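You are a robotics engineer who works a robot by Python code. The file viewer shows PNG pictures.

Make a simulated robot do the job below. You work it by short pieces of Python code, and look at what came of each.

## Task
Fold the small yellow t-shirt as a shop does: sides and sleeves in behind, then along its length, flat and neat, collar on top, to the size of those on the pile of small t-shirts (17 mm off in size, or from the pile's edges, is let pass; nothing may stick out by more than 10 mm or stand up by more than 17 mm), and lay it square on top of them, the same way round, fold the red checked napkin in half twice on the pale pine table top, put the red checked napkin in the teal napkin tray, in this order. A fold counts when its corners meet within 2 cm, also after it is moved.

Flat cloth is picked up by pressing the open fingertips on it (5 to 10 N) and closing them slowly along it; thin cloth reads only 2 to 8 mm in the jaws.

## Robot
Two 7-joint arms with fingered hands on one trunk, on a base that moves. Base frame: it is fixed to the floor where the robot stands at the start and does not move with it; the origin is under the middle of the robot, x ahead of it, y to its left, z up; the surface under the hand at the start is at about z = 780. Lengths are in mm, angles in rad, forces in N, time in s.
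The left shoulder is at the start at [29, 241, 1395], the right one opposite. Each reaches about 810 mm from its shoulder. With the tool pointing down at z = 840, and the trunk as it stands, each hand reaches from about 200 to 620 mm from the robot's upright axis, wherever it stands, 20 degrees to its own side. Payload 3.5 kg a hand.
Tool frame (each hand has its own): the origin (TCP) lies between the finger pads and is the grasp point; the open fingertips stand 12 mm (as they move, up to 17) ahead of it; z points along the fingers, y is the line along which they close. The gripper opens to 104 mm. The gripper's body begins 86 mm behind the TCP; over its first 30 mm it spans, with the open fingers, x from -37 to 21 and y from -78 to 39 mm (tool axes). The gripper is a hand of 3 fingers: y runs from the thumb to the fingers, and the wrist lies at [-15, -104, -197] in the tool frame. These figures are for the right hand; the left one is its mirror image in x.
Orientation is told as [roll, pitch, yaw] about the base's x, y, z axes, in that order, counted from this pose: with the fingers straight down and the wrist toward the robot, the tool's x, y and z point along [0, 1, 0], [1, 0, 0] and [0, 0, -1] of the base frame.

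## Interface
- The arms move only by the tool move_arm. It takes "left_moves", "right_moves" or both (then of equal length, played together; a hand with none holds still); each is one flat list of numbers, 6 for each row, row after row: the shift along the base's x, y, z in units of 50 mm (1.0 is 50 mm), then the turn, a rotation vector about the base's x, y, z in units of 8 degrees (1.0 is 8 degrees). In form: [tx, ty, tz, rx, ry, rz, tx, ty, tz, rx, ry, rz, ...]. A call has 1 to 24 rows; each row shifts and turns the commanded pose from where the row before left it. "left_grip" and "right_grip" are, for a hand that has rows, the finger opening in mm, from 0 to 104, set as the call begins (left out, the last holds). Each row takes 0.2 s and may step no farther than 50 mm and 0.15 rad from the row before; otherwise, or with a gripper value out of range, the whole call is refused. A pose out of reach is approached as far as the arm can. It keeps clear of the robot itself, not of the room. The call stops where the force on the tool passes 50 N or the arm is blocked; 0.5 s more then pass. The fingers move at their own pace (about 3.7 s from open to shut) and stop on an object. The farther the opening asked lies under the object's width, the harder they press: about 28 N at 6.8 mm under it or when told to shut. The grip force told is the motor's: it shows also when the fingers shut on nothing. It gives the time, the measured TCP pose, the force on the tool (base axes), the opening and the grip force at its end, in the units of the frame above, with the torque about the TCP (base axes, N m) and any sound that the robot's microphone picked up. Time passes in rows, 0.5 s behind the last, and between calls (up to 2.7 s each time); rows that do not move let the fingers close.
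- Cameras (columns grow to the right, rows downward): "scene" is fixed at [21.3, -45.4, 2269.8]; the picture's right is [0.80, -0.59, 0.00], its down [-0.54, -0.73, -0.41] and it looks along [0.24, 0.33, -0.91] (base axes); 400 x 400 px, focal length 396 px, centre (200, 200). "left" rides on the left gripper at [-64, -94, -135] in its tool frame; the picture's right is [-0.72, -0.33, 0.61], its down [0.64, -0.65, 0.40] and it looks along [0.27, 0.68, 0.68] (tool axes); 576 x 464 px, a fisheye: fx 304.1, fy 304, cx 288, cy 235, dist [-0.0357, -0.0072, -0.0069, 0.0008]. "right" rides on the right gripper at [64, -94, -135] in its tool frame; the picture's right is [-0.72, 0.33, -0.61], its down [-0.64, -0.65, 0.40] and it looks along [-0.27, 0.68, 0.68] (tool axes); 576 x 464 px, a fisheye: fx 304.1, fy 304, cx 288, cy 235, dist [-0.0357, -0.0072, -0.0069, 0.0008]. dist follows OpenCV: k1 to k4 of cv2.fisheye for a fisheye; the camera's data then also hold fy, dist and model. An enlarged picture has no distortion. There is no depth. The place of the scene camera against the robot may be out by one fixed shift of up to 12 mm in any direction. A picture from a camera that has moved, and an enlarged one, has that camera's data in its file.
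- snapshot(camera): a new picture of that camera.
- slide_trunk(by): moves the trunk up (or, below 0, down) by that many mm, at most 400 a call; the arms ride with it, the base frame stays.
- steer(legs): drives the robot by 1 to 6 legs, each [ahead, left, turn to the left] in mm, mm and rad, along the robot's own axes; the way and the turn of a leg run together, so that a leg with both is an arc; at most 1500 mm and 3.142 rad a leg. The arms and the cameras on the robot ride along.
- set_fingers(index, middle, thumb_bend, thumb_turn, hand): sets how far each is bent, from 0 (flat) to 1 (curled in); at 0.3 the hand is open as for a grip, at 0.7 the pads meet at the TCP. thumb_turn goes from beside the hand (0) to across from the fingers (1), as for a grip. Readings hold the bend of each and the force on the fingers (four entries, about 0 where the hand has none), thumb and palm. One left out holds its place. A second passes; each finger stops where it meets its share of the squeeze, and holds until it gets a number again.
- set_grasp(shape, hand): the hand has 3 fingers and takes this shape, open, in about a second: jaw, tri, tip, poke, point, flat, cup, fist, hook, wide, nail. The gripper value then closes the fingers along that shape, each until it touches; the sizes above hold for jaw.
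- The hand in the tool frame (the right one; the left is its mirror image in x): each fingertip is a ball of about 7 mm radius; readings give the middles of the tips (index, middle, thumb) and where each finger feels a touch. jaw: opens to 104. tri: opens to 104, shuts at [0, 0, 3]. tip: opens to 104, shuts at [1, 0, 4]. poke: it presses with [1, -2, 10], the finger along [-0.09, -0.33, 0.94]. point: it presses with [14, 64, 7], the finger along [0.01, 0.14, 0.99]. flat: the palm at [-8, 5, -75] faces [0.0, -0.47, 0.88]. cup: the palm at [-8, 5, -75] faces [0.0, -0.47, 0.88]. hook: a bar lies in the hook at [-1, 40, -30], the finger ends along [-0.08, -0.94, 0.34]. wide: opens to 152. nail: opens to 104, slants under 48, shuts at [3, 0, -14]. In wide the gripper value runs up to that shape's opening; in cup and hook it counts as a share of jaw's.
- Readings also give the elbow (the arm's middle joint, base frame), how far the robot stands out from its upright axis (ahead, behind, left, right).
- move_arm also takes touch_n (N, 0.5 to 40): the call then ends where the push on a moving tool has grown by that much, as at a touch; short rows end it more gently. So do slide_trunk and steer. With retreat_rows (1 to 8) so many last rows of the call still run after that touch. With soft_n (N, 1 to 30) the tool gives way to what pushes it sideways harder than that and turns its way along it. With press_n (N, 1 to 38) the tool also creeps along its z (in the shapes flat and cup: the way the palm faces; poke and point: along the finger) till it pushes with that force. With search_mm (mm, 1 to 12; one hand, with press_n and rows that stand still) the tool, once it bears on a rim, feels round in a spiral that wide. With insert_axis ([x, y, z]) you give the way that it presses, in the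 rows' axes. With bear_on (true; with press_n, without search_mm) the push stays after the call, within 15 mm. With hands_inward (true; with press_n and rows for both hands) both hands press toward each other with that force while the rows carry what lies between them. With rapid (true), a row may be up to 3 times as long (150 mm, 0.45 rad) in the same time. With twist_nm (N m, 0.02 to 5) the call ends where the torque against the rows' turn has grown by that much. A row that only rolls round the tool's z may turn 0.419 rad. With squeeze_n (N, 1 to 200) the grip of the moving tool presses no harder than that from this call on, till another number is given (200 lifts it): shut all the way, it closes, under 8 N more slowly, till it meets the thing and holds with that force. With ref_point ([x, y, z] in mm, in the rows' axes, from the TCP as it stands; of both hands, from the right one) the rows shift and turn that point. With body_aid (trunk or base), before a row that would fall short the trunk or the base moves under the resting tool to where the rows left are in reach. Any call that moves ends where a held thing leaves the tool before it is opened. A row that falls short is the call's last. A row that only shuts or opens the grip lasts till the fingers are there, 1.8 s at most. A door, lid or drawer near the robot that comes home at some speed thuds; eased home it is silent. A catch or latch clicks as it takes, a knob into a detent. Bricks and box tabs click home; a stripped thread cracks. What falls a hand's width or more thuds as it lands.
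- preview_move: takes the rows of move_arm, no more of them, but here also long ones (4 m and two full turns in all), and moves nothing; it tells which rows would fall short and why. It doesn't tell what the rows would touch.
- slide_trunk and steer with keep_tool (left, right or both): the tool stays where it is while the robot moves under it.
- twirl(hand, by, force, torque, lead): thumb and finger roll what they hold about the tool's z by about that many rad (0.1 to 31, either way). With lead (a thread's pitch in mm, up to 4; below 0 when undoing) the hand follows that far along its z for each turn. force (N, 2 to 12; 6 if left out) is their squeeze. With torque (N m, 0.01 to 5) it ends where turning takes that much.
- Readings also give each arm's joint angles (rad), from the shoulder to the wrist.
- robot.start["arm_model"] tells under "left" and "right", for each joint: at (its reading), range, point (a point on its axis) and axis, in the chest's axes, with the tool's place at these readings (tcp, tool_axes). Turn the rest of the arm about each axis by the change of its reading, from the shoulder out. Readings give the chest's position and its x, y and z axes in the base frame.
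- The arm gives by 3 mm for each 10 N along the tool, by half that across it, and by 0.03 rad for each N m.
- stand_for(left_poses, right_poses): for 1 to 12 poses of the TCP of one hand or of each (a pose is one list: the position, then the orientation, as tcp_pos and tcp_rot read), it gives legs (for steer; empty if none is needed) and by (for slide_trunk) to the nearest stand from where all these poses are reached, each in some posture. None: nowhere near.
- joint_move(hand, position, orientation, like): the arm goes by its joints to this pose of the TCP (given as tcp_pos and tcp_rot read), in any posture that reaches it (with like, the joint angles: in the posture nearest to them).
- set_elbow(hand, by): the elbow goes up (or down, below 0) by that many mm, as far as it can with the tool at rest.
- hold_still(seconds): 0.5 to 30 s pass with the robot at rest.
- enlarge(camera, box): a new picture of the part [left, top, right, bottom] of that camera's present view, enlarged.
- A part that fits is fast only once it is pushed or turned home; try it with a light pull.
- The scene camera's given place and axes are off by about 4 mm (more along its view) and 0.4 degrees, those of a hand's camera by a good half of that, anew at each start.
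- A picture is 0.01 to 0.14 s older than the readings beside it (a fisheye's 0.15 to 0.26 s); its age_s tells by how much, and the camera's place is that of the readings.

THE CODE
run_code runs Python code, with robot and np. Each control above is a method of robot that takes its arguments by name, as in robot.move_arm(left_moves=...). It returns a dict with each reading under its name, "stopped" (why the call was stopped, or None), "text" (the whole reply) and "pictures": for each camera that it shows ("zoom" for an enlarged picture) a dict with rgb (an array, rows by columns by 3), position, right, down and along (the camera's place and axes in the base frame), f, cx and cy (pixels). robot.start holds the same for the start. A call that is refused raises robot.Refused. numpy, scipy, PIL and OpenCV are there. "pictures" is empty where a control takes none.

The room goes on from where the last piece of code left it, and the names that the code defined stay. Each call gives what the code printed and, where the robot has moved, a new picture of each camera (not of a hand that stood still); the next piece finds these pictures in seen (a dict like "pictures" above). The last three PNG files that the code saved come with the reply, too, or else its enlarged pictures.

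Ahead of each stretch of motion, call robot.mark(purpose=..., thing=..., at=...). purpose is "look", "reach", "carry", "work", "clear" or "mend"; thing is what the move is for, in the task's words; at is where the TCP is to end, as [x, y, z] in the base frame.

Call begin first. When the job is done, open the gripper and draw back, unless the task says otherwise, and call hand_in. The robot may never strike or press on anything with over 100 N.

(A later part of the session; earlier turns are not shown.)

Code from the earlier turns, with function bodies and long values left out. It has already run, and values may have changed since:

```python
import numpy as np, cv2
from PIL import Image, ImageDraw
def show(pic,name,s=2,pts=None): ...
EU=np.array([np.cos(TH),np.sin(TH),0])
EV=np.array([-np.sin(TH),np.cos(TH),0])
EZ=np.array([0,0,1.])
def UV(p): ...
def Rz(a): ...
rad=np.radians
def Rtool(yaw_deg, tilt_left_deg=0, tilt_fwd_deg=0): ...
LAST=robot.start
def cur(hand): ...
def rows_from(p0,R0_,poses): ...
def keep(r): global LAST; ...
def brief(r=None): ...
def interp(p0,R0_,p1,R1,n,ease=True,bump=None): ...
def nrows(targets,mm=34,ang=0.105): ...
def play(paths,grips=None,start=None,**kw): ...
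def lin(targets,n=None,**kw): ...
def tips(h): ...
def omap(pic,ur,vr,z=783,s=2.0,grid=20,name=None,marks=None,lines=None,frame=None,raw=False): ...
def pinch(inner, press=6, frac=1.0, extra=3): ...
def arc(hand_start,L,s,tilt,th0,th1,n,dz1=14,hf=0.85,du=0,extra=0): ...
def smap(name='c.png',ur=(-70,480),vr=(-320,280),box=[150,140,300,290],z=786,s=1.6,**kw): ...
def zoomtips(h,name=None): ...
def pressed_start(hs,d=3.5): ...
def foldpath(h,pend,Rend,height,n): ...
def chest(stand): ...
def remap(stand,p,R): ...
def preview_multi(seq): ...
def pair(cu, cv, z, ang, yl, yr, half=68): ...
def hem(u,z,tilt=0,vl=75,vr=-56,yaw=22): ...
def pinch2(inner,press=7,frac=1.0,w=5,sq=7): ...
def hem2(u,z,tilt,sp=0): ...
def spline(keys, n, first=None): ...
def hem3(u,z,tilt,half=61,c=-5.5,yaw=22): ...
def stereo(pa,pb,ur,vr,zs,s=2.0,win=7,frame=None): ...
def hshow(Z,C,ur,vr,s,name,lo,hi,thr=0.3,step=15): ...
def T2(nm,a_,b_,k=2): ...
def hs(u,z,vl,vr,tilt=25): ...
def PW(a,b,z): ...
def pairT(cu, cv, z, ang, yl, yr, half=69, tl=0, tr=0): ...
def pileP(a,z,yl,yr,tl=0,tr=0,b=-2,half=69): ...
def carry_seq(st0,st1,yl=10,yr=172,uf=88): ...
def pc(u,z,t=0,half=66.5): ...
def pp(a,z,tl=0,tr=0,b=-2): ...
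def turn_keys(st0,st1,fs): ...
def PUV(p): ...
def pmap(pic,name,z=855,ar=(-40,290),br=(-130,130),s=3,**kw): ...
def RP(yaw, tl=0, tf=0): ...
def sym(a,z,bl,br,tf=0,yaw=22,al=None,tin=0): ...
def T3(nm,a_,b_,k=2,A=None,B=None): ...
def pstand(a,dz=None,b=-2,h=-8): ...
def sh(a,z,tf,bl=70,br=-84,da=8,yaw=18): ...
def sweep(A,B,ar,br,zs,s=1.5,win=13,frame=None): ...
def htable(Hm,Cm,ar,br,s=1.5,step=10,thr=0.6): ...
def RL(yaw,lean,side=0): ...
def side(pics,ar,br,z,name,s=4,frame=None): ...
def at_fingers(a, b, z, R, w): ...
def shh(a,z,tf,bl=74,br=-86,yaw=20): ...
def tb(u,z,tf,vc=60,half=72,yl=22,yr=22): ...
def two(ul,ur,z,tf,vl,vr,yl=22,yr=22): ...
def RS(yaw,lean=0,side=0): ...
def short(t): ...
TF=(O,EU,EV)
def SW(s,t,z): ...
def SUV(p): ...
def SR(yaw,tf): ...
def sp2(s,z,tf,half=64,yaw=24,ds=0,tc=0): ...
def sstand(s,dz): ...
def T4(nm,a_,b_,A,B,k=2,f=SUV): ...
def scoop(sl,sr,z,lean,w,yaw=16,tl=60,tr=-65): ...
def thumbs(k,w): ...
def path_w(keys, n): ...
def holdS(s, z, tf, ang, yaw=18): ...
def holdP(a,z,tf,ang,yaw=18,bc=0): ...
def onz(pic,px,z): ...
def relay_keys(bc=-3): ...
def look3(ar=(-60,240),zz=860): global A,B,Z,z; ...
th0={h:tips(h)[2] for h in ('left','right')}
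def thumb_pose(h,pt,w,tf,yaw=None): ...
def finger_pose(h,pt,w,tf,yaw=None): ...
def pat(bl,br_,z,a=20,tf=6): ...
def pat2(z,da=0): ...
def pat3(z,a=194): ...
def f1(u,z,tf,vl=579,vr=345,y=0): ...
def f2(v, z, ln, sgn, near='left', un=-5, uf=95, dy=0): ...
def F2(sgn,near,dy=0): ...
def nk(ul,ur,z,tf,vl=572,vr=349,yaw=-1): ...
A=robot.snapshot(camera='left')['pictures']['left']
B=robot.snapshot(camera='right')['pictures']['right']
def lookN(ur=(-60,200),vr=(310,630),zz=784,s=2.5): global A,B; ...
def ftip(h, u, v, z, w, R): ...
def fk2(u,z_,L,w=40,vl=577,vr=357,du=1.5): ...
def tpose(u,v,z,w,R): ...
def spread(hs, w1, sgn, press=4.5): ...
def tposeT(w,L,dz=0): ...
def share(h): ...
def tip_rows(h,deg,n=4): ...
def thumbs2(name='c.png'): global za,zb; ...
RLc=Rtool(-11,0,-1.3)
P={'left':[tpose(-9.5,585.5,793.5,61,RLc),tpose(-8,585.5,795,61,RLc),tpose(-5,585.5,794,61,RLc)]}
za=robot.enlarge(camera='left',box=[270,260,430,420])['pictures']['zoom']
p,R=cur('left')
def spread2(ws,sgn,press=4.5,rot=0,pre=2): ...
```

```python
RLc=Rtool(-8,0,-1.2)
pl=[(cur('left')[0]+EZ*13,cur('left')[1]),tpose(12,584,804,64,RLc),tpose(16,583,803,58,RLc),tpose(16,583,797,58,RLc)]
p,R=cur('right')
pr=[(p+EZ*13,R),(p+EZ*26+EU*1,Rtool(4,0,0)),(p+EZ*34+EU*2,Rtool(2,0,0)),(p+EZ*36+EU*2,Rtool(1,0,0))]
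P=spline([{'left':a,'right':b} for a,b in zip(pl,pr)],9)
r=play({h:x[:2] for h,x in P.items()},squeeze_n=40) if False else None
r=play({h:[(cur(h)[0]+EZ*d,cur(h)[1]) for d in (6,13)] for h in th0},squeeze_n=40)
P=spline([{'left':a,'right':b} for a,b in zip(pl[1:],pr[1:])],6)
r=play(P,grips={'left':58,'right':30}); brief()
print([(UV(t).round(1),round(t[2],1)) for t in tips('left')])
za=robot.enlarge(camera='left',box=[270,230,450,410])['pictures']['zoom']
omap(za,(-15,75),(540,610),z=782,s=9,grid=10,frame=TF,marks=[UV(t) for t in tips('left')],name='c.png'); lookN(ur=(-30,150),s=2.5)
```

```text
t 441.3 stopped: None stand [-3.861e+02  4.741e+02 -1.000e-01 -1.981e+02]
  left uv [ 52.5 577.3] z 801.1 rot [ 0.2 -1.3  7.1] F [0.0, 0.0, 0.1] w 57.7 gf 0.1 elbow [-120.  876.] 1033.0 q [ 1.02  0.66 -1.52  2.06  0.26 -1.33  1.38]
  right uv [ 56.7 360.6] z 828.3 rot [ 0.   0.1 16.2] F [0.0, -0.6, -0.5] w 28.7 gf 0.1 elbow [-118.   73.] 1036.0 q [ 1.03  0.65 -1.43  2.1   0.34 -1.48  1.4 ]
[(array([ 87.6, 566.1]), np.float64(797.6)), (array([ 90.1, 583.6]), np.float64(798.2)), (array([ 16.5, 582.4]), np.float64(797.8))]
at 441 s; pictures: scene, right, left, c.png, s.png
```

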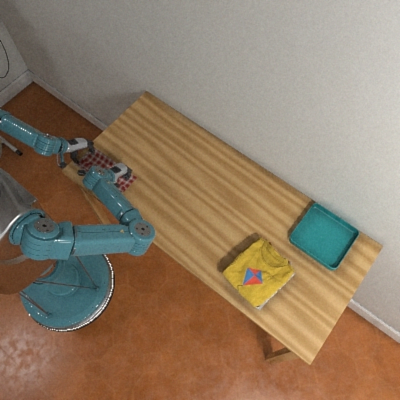

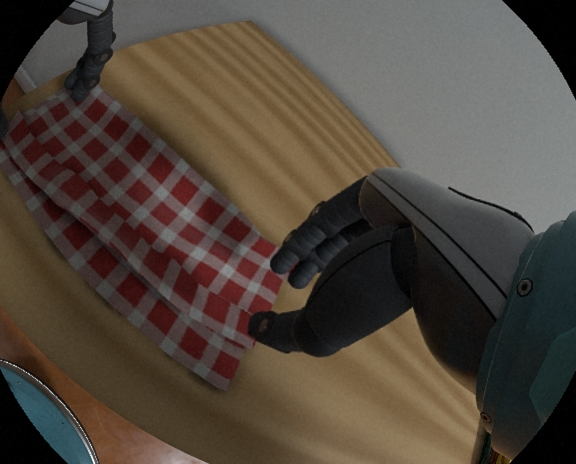

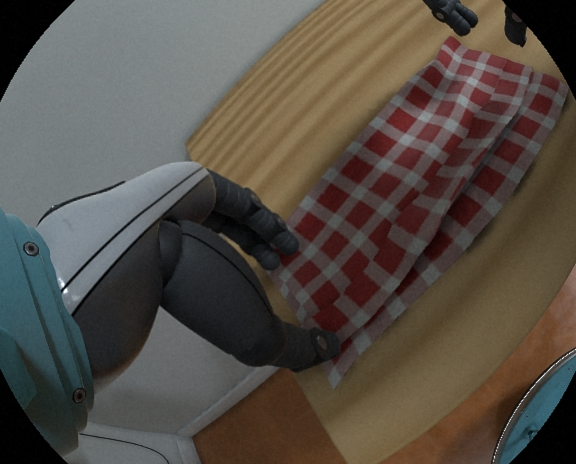

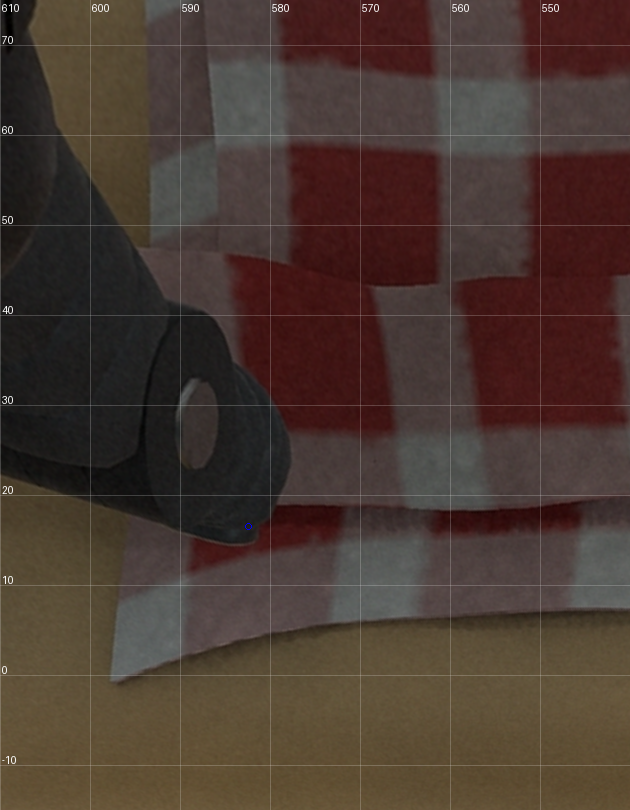

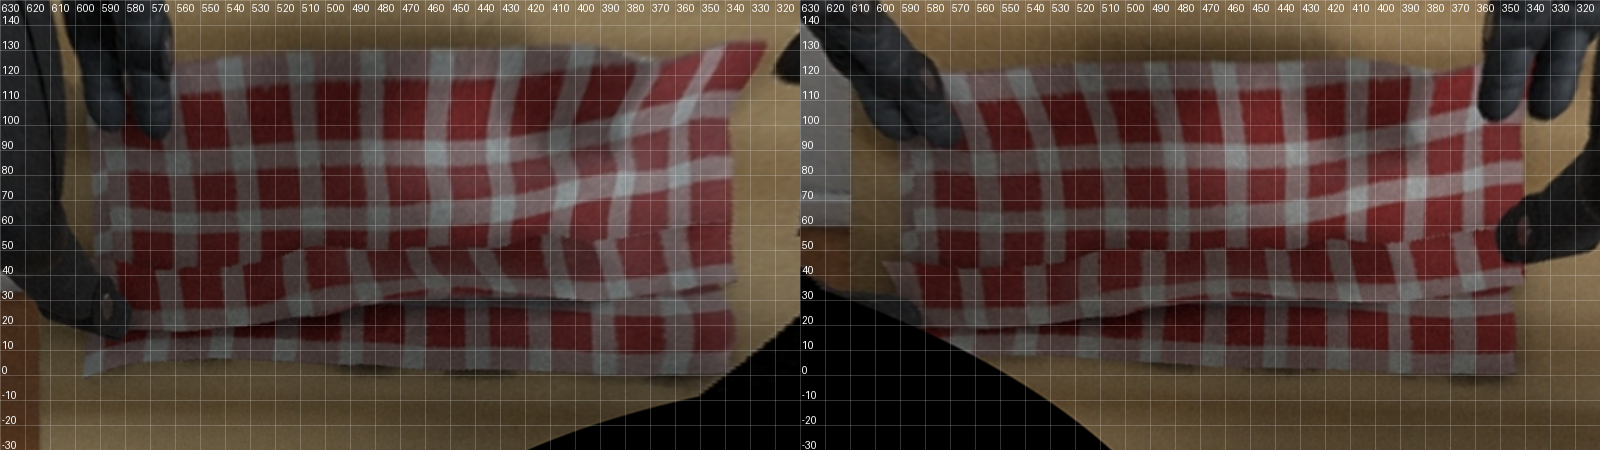

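```python
r=play({'left':interp(*cur('left'),*tpose(10,584.5,790.5,58,RLc),3)})
r=keep(robot.move_arm(left_moves=[0]*18,press_n=4,squeeze_n=40))
T0=tips('left'); print([(UV(t).round(1),round(t[2],1)) for t in T0],share('left'),LAST.get('left_touch'),LAST['left_gripper_width'])
p,R=cur('left'); piv=T0[2]; d=R[:,1].copy(); d[2]=0; d/=np.linalg.norm(d)
ps=[(piv+Rz(rad(a))@(p+d*s_-piv),Rz(rad(a))@R) for s_,a in [(1.2,1),(3,2.2),(4.3,3.5),(4.5,4)]]
r=keep(robot.move_arm(left_moves=rows_from(p,R,ps),left_grip=LAST['left_gripper_width']+12,press_n=4)); brief()
print([(UV(t).round(1),round(t[2],1)) for t in tips('left')],share('left'),LAST.get('left_touch'))
lookN(ur=(-30,150),s=2.5)
```

```text
[(array([ 81.1, 568.3]), np.float64(789.2)), (array([ 83.7, 585.8]), np.float64(789.8)), (array([ 10.1, 584.7]), np.float64(789.5))] Fz 5.8 thumb 6.4 fingers -0.6 None 57.8
t 444.3 stopped: None stand [-3.862e+02  4.741e+02 -1.000e-01 -1.981e+02]
  left uv [ 50.7 581.4] z 792.6 rot [ 0.  -1.  10.9] F [0.7, -0.1, 2.9] w 50.2 gf 6.2 elbow [-124.  873.] 1026.0 q [ 0.98  0.65 -1.5   2.04  0.24 -1.36  1.42]
  right uv [ 56.3 360.7] z 828.4 rot [ 0.   0.1 16.3] F [0.1, -0.2, -0.6] w 28.7 gf 0.0 elbow [-118.   73.] 1036.0 q [ 1.03  0.65 -1.43  2.1   0.34 -1.48  1.4 ]
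[(array([ 80.5, 572.3]), np.float64(788.9)), (array([ 87.9, 590. ]), np.float64(789.5)), (array([ 22.8, 583.2]), np.float64(789.9))] Fz 2.5 thumb -0.2 fingers 2.7 None
at 445 s; pictures: scene, left, s.png
```

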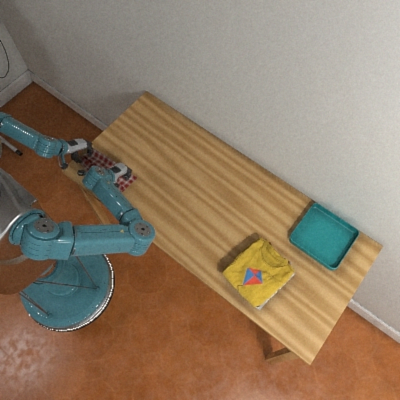

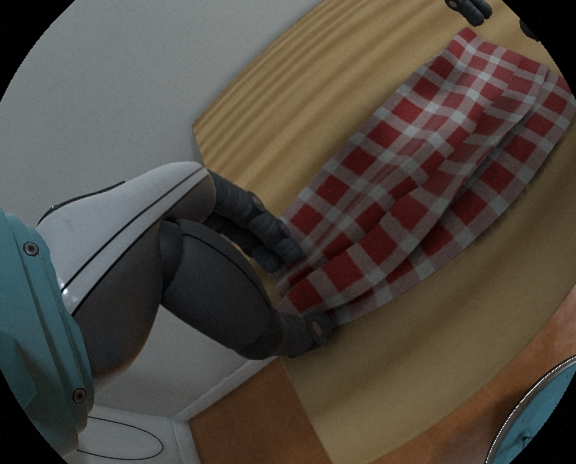

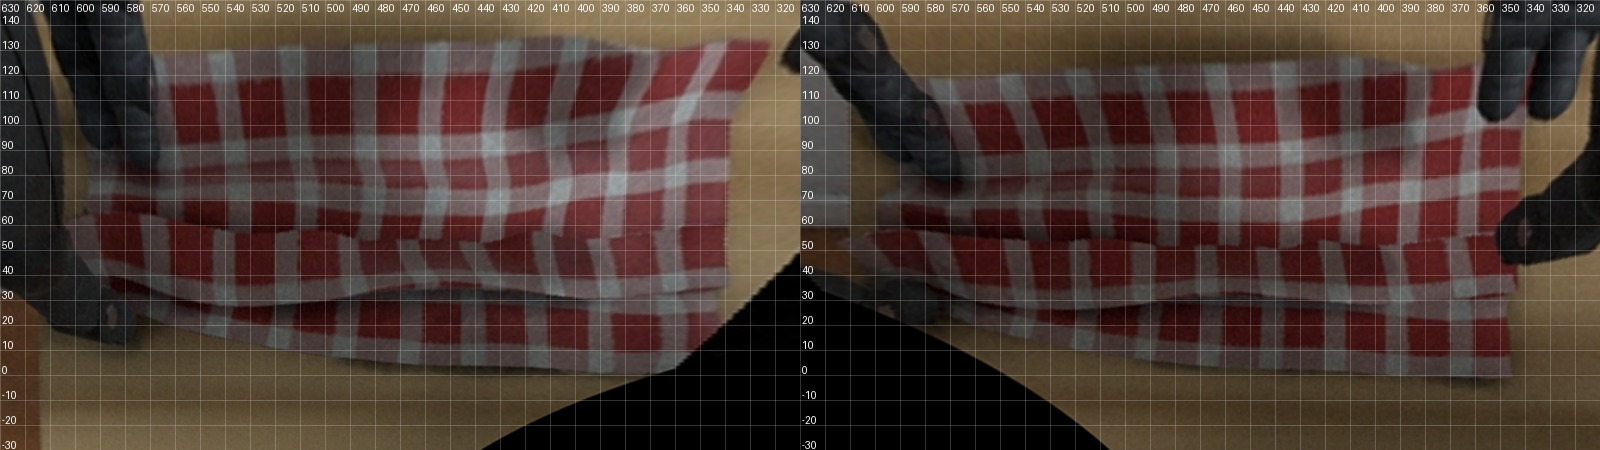

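```python
r=keep(robot.move_arm(left_moves=[0,0,0.8/50,0,0,0]+[0]*30,left_grip=72)); brief()
print([(UV(t).round(1),round(t[2],1)) for t in tips('left')],share('left'),LAST.get('left_touch'))
lookN(ur=(-30,150),s=2.5)
```

```text
t 447.0 stopped: None stand [-3.861e+02  4.741e+02 -1.000e-01 -1.981e+02]
  left uv [ 50.6 582.1] z 792.2 rot [ 0.1 -1.  10.9] F [0.5, 0.0, 1.9] w 42.5 gf 1.2 elbow [-125.  873.] 1026.0 q [ 0.98  0.65 -1.5   2.04  0.23 -1.36  1.42]
  right uv [ 56.5 360.7] z 828.3 rot [ 0.   0.1 16.3] F [0.1, -0.4, -0.5] w 28.7 gf 0.0 elbow [-118.   73.] 1036.0 q [ 1.03  0.65 -1.43  2.1   0.34 -1.48  1.4 ]
[(array([ 77.3, 573.7]), np.float64(788.9)), (array([ 78.5, 590.5]), np.float64(789.9)), (array([ 24.7, 584.6]), np.float64(790.0))] Fz 1.5 thumb -0.1 fingers 1.6 None
at 447 s; pictures: scene, s.png
```

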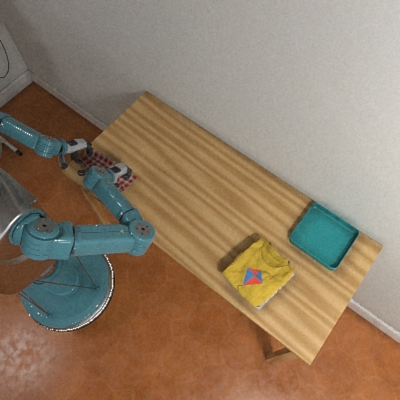

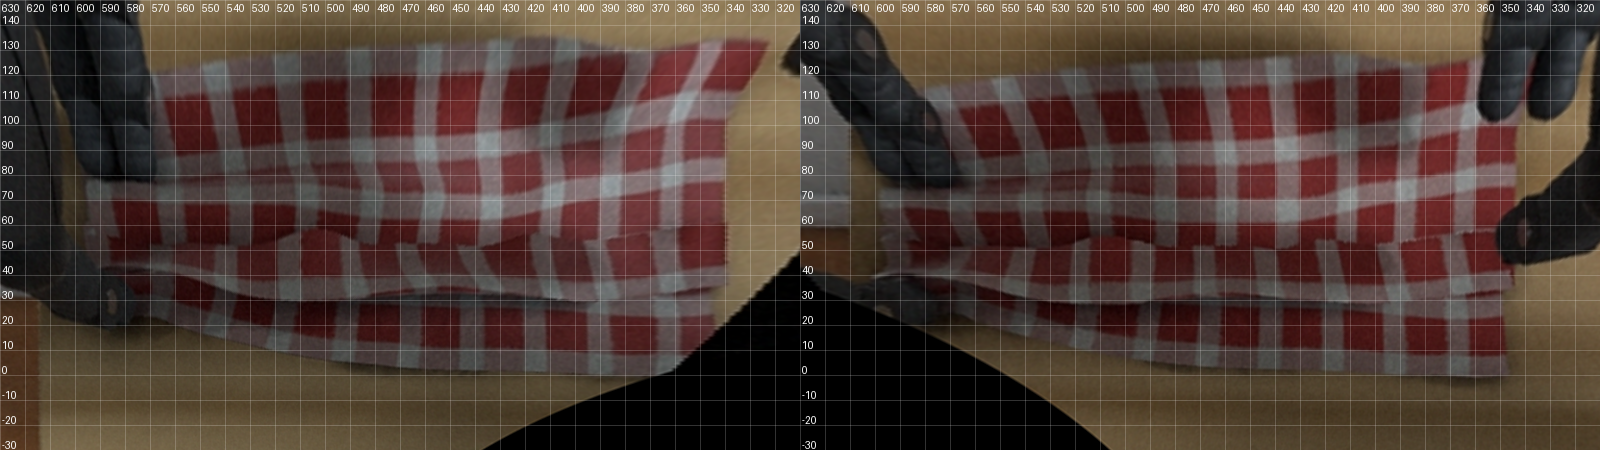

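```python
r=keep(robot.move_arm(left_moves=[0,0,1.5/50,0,0,0,0,0,1.2/50,0,0,0]+[0]*30,left_grip=72)); brief()
print([(UV(t).round(1),round(t[2],1)) for t in tips('left')],share('left'),LAST.get('left_touch'))
lookN(ur=(-30,150),s=2.5); print(LAST['text'][:700])
```

```text
t 448.8 stopped: None stand [-3.861e+02  4.741e+02 -1.000e-01 -1.981e+02]
  left uv [ 50.2 582.1] z 794.3 rot [ 0.1 -1.  11.2] F [0.1, 0.1, -0.2] w 34.1 gf 0.3 elbow [-124.  873.] 1026.0 q [ 0.98  0.65 -1.5   2.05  0.24 -1.38  1.42]
  right uv [ 56.5 360.7] z 828.3 rot [ 0.   0.1 16.3] F [0.1, -0.4, -0.6] w 28.7 gf 0.0 elbow [-118.   73.] 1036.0 q [ 1.03  0.65 -1.43  2.1   0.34 -1.48  1.4 ]
[(array([ 74.4, 574.3]), np.float64(790.8)), (array([ 74.1, 591.6]), np.float64(791.0)), (array([ 23.8, 582.8]), np.float64(791.0))] Fz -0.6 thumb -1.0 fingers 0.4 None
clock: 448.8
left_tcp_pos: [154.8, 942.6, 794.3]
left_tcp_rot: [0.002, -0.017, 0.196]
left_contact_force: [0.1, 0.1, -0.2]
left_mean force: [0.08, -0.01, -0.32]
left_moment: [-0.02, 0.0, -0.02]
left_gripper_width: 34.1
left_grip_force: 0.3
left_shape: jaw
left_bend: [0.56, 0.57, 0.56, 1.0]
left_finger forces: [0.0, 0.0, 0.1, 0.0, 0.0, 0.0]
left_fingertips: [[-6.2, 24.6, 3.9], [11.1, 23.2, 3.7], [-1.1, -26.4, 2.8]]
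left_joint angles: [0.983, 0.651, -1.501, 2.049, 0.236, -1.375, 1.424]
left_elbow: [-89.0, 1178.0, 1026.0]
right_tcp_pos: [218.6, 730.5, 828.3]
right_tcp_rot: [0.0, 0.002, 0.285]
right_contact_force: [0.1, -0.4, -0.6]
right_mean force: [0.12, -0.32, -0.53]
right_moment: [0.06, 0.01
at 449 s; pictures: scene, left, s.png
```

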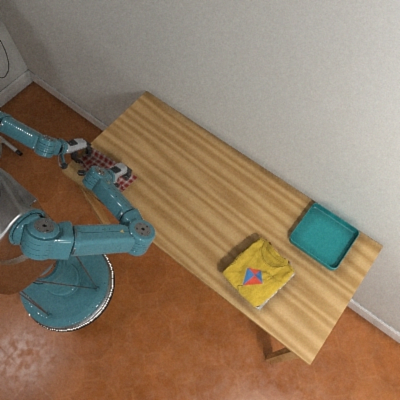

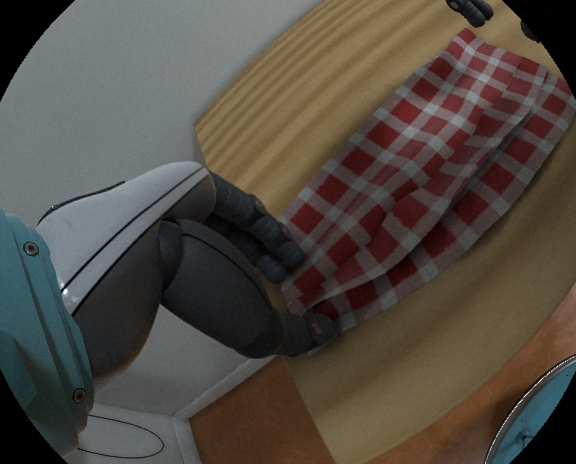

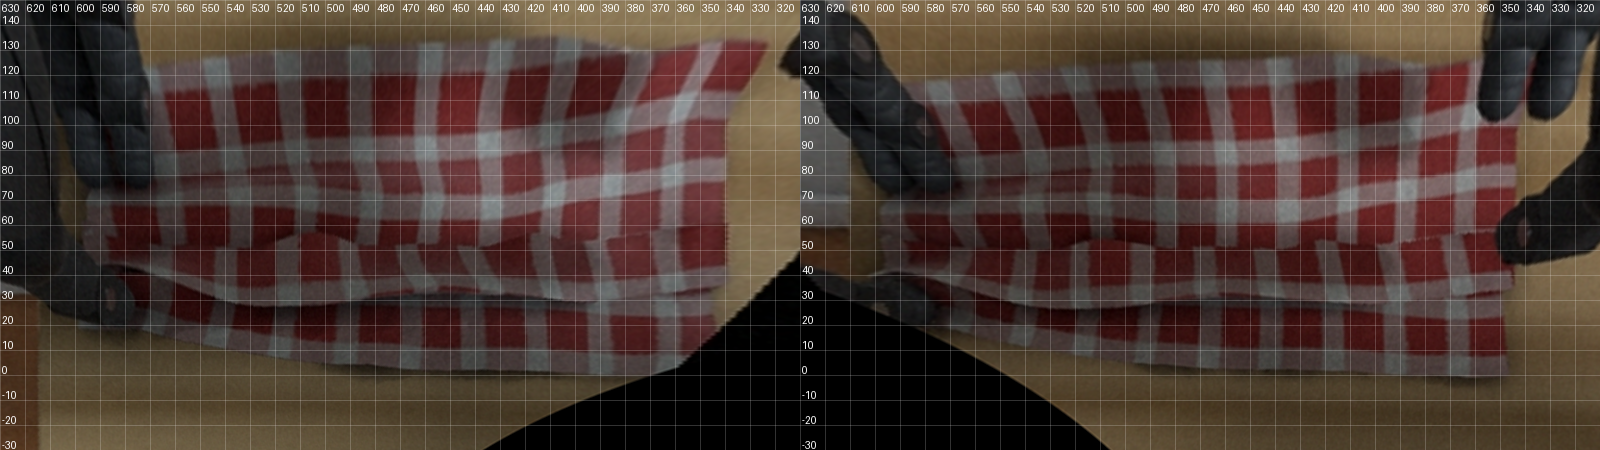

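```python
r=keep(robot.move_arm(left_moves=[0,0,-0.6/50,0,0,0,0,0,-0.6/50,0,0,0]+[0]*12,left_grip=90,squeeze_n=9)); brief()
print([(UV(t).round(1),round(t[2],1)) for t in tips('left')],share('left'),LAST.get('left_touch'))
lookN(ur=(-30,150),s=2.5)
```

```text
t 450.3 stopped: None stand [-3.861e+02  4.741e+02 -1.000e-01 -1.981e+02]
  left uv [ 50.2 582. ] z 793.2 rot [ 0.1 -1.  11.2] F [0.1, 0.0, -0.2] w 91.0 gf 0.1 elbow [-125.  873.] 1026.0 q [ 0.98  0.65 -1.5   2.05  0.23 -1.37  1.42]
  right uv [ 56.5 360.7] z 828.3 rot [ 0.   0.1 16.3] F [-0.1, -0.3, -0.4] w 28.7 gf 0.1 elbow [-118.   73.] 1036.0 q [ 1.03  0.65 -1.43  2.1   0.34 -1.48  1.4 ]
[(array([102. , 572.8]), np.float64(790.5)), (array([102.9, 590. ]), np.float64(789.8)), (array([ -2.7, 585.8]), np.float64(789.2))] Fz -0.6 thumb -0.7 fingers 0.1 None
at 450 s; pictures: scene, left, s.png
```

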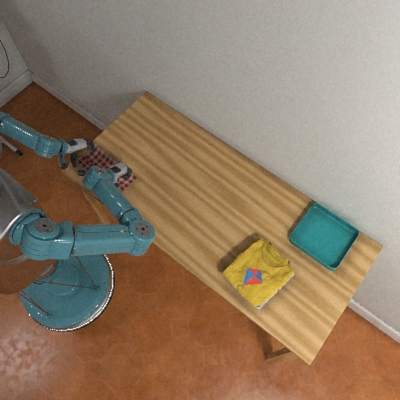

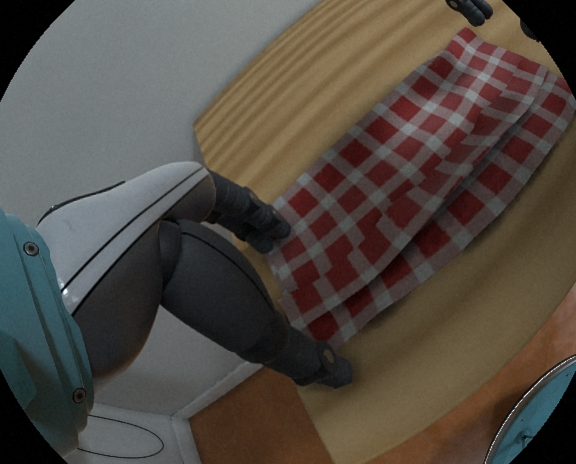

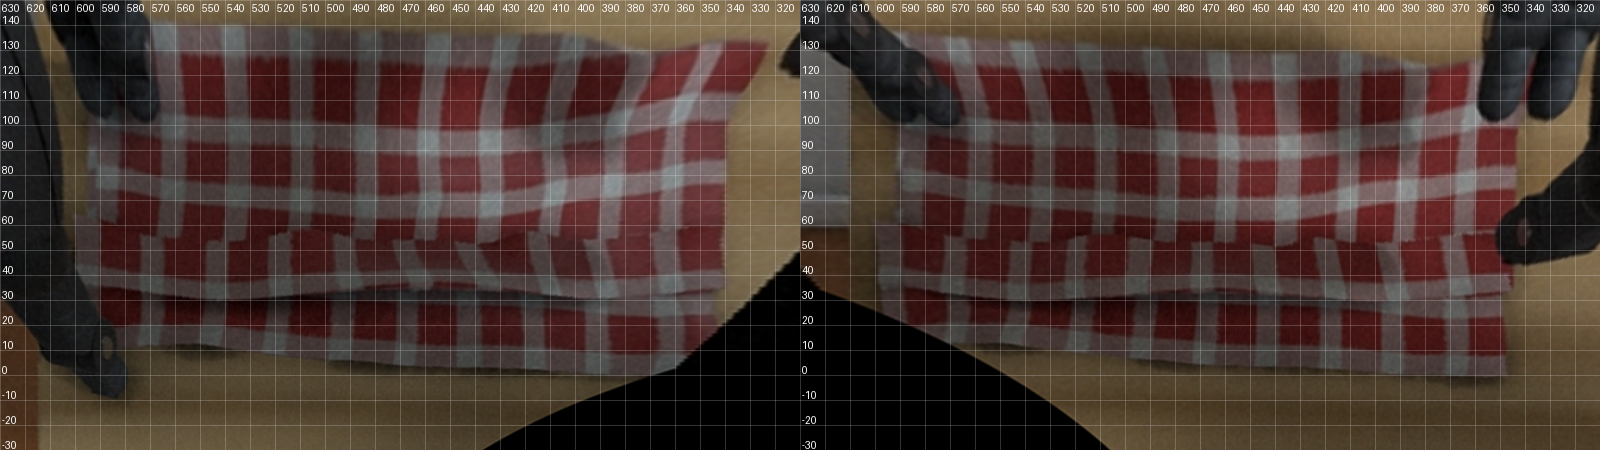

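```python
def uk(z_,w=4,L=-1,ul=69,ur=67): return {'left':ftip('left',ul,581,z_,w,Rtool(0,0,L)),'right':ftip('right',ur,361,z_,w,Rtool(-1,0,L))}
r=play({h:[(cur(h)[0]+EZ*d,cur(h)[1]) for d in ((7,15) if h=='left' else (0,0))] for h in th0})
P=spline([uk(815),uk(802)],13)
r=play(P,grips={'left':5,'right':5}); brief()
for h in th0: print(h,[(UV(t).round(1),round(t[2],1)) for t in tips(h)])
za=robot.enlarge(camera='left',box=[250,230,430,410])['pictures']['zoom']; zb=robot.enlarge(camera='right',box=[146,230,326,410])['pictures']['zoom']
Ia=omap(za,(-10,90),(540,615),z=785,s=7,grid=10,frame=TF,marks=[UV(t) for t in tips('left')]); Ib=omap(zb,(-10,90),(325,400),z=785,s=7,grid=10,frame=TF,marks=[UV(t) for t in tips('right')])
I=Image.new('RGB',(1050,700)); I.paste(Ia,(0,0)); I.paste(Ib,(525,0)); I.save('c.png')
M0={h:np.array(LAST[h+'_moment']) for h in th0}; F0={h:np.array(LAST[h+'_contact_force']) for h in th0}
```

```text
t 454.1 stopped: None stand [-3.861e+02  4.741e+02 -1.000e-01 -1.981e+02]
  left uv [ 60.  580.4] z 805.0 rot [ 0.1 -1.  15. ] F [-0.3, 0.3, 0.5] w 5.5 gf 0.1 elbow [-119.  865.] 1025.0 q [ 0.99  0.62 -1.46  2.04  0.26 -1.44  1.44]
  right uv [ 58.5 360.6] z 805.5 rot [ 0.1 -1.  14.1] F [0.3, -0.8, 0.4] w 6.1 gf 0.0 elbow [-124.   78.] 1024.0 q [ 0.98  0.63 -1.45  2.05  0.25 -1.45  1.45]
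left [(array([ 70.1, 574.5]), np.float64(801.5)), (array([ 69.3, 591.1]), np.float64(800.5)), (array([ 49.4, 580.5]), np.float64(801.5))]
right [(array([ 68.7, 366.9]), np.float64(801.6)), (array([ 67.6, 350. ]), np.float64(801.8)), (array([ 48.8, 361.3]), np.float64(801.2))]
at 454 s; pictures: scene, right, left, c.png
```

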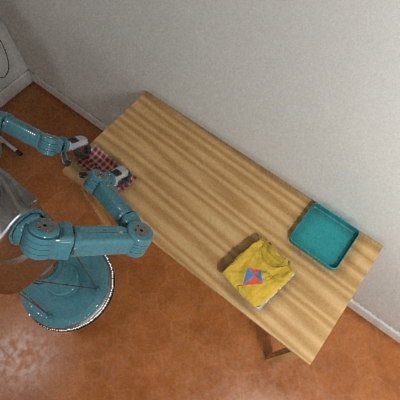

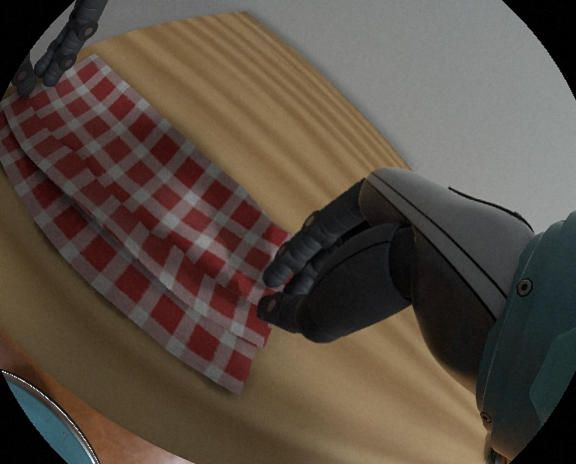

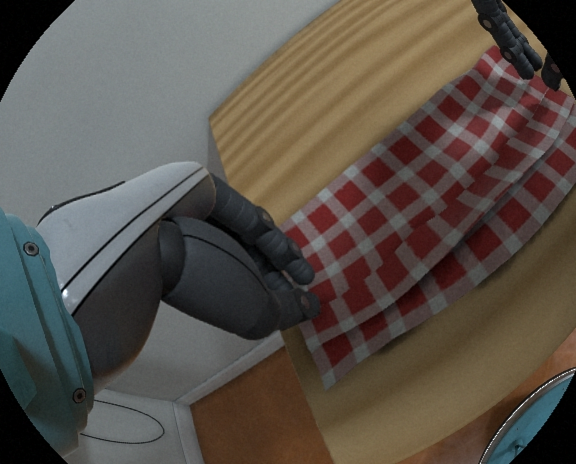

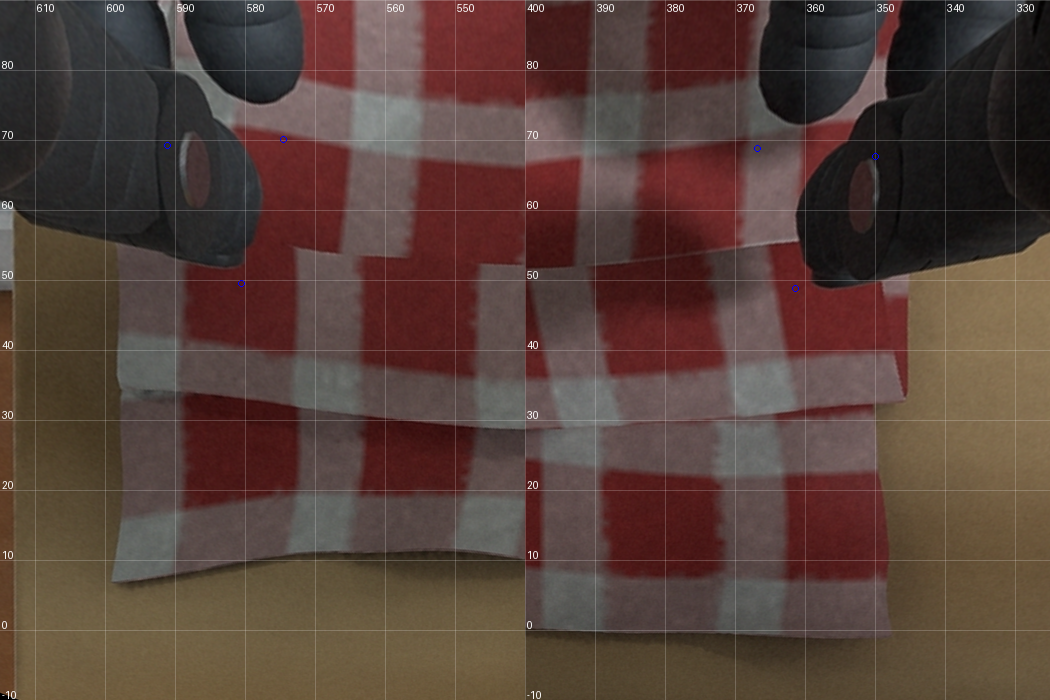

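```python
r=play(lin(uk(792,w=5.5,ul=68.5,ur=67),n=3))
r=keep(robot.move_arm(left_moves=[0]*12,right_moves=[0]*12,press_n=3.5))
for h in th0: print(h,[(UV(t).round(1),round(t[2],1)) for t in tips(h)],share(h),LAST[h+'_gripper_width'])
kw={}
for h in th0:
    p,R=cur(h); kw[h+'_moves']=rows_from(p,R,[(p-EU*s_,R) for s_ in np.r_[1.2,1.2+2.5*np.arange(1,11),27]]); kw[h+'_grip']=62
r=keep(robot.move_arm(press_n=3.5,**kw)); brief()
for h in th0: print(h,[(UV(t).round(1),round(t[2],1)) for t in tips(h)],share(h),LAST.get(h+'_touch'))
thumbs2(); lookN(ur=(-30,150),s=2.5)
```

```text
left [(array([ 69.3, 575.6]), np.float64(790.1)), (array([ 68.4, 592.2]), np.float64(789.1)), (array([ 48.6, 581.6]), np.float64(790.1))] Fz 0.9 thumb 2.4 fingers -1.5 5.5
right [(array([ 67.7, 368.1]), np.float64(789.7)), (array([ 66.6, 351.2]), np.float64(789.9)), (array([ 47.8, 362.5]), np.float64(789.3))] Fz 1.8 thumb 10.1 fingers -8.3 6.1
t 458.7 stopped: None stand [-3.861e+02  4.741e+02 -1.000e-01 -1.981e+02]
  left uv [ 32.4 580.8] z 793.5 rot [ 0.1 -0.9 15.1] F [0.3, 0.9, 4.2] w 38.2 gf 0.6 elbow [-131.  869.] 1014.0 q [ 0.92  0.63 -1.48  2.09  0.18 -1.48  1.48]
  right uv [ 30.6 361.4] z 792.6 rot [-0.1 -1.3 13.7] F [2.3, -0.1, 3.9] w 24.7 gf 0.3 elbow [-137.   77.] 1011.0 q [ 0.91  0.63 -1.48  2.1   0.16 -1.49  1.49]
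left [(array([ 53.6, 574.5]), np.float64(790.0)), (array([ 55.9, 591.3]), np.float64(791.4)), (array([  1.9, 580.9]), np.float64(790.0))] Fz 3.7 thumb 4.6 fingers -0.9 None
right [(array([ 43.5, 367. ]), np.float64(788.7)), (array([ 47.9, 350.2]), np.float64(787.8)), (array([  7.2, 362. ]), np.float64(790.2))] Fz 3.5 thumb 6.3 fingers -2.8 None
at 459 s; pictures: scene, right, left, c.png, s.png
```

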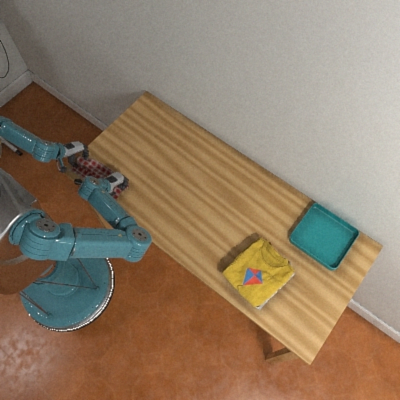

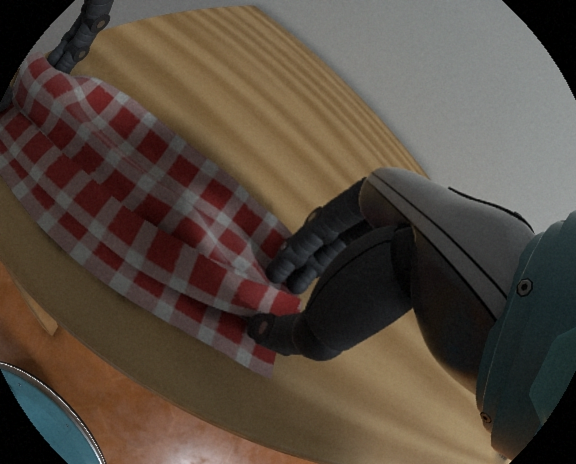

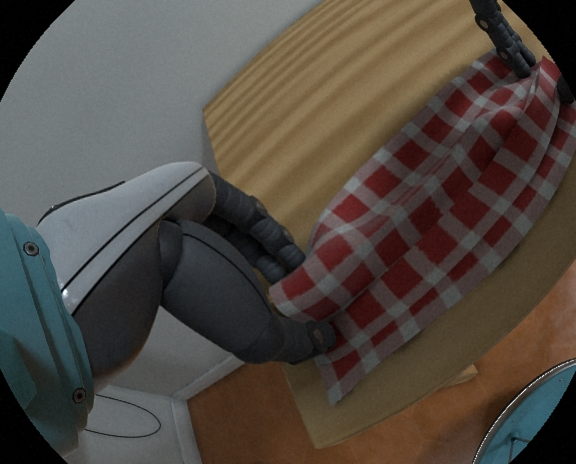

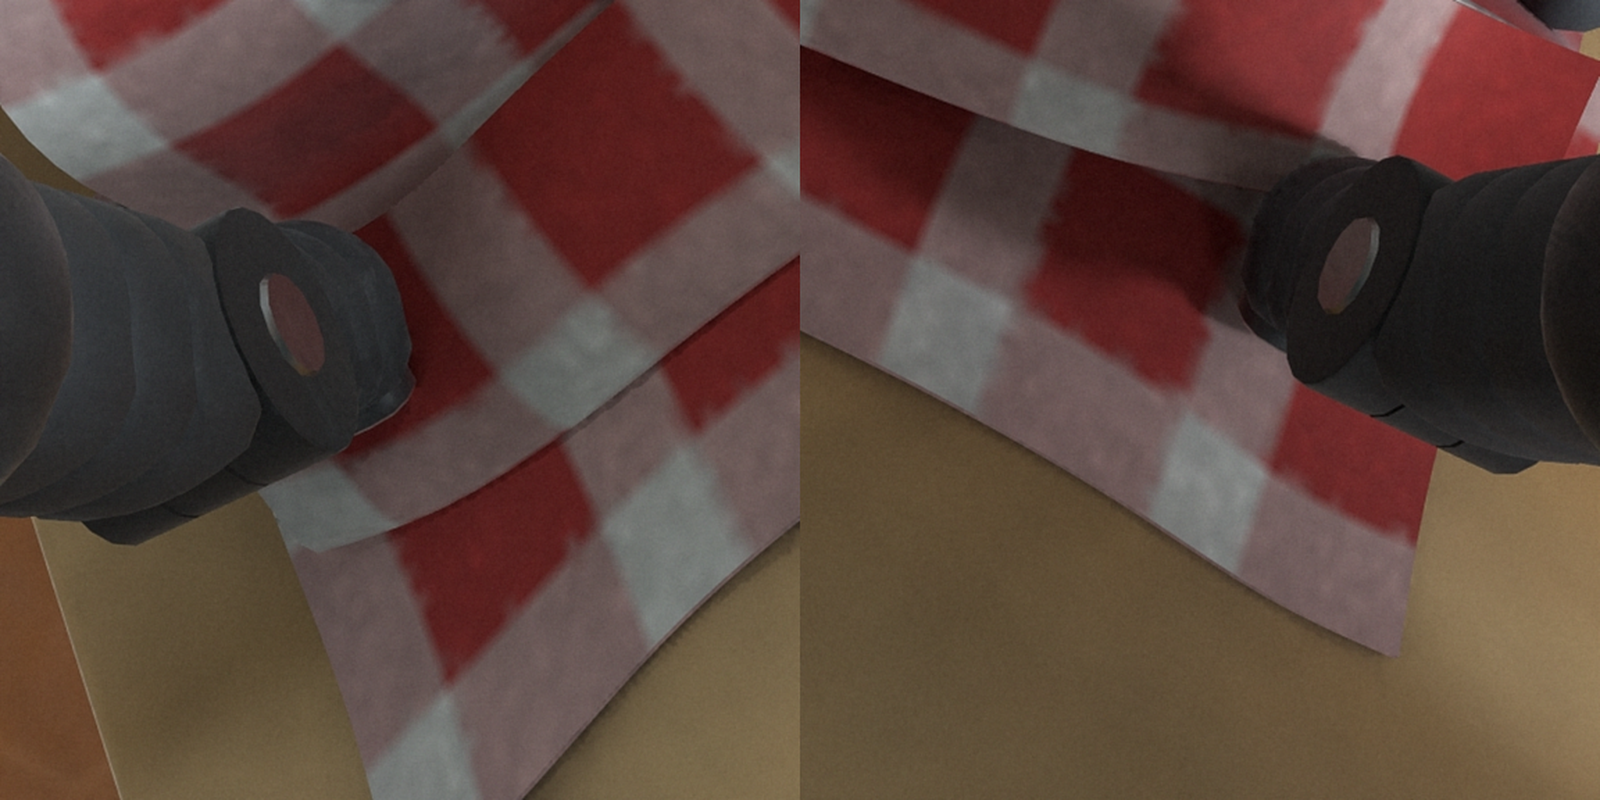

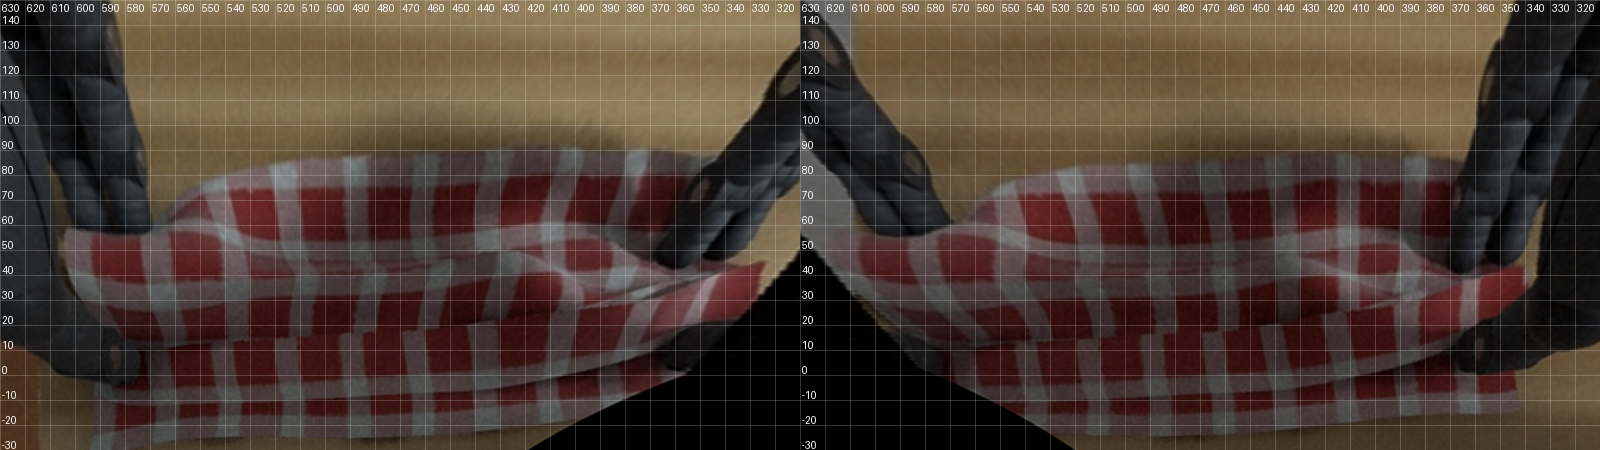

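```python
P={}
for h in th0:
    p,R=cur(h); n=9
    P[h]=[(p+EU*3.2*i+EZ*(0.6 if i<8 else (6 if i==8 else 16)),R) for i in range(1,n+1)]+[(p+EU*30+EZ*34,R)]
r=play(P,grips={'left':88,'right':80}); brief(); lookN(ur=(-50,150),s=2.5)
show(A,'l.png',2); show(B,'r.png',2)
```

```text
t 461.2 stopped: None stand [-3.861e+02  4.741e+02 -1.000e-01 -1.981e+02]
  left uv [ 61.8 580.6] z 826.1 rot [ 0. -1. 15.] F [-0.6, 0.2, -0.6] w 88.8 gf 0.0 elbow [-117.  866.] 1028.0 q [ 1.    0.62 -1.4   2.08  0.29 -1.49  1.41]
  right uv [ 59.6 360.4] z 825.3 rot [-0.1 -1.2 13.7] F [0.8, -0.4, -0.8] w 77.9 gf 0.0 elbow [-122.   78.] 1025.0 q [ 0.98  0.63 -1.4   2.09  0.28 -1.51  1.42]
at 461 s; pictures: scene, right, left, s.png, l.png, r.png
```

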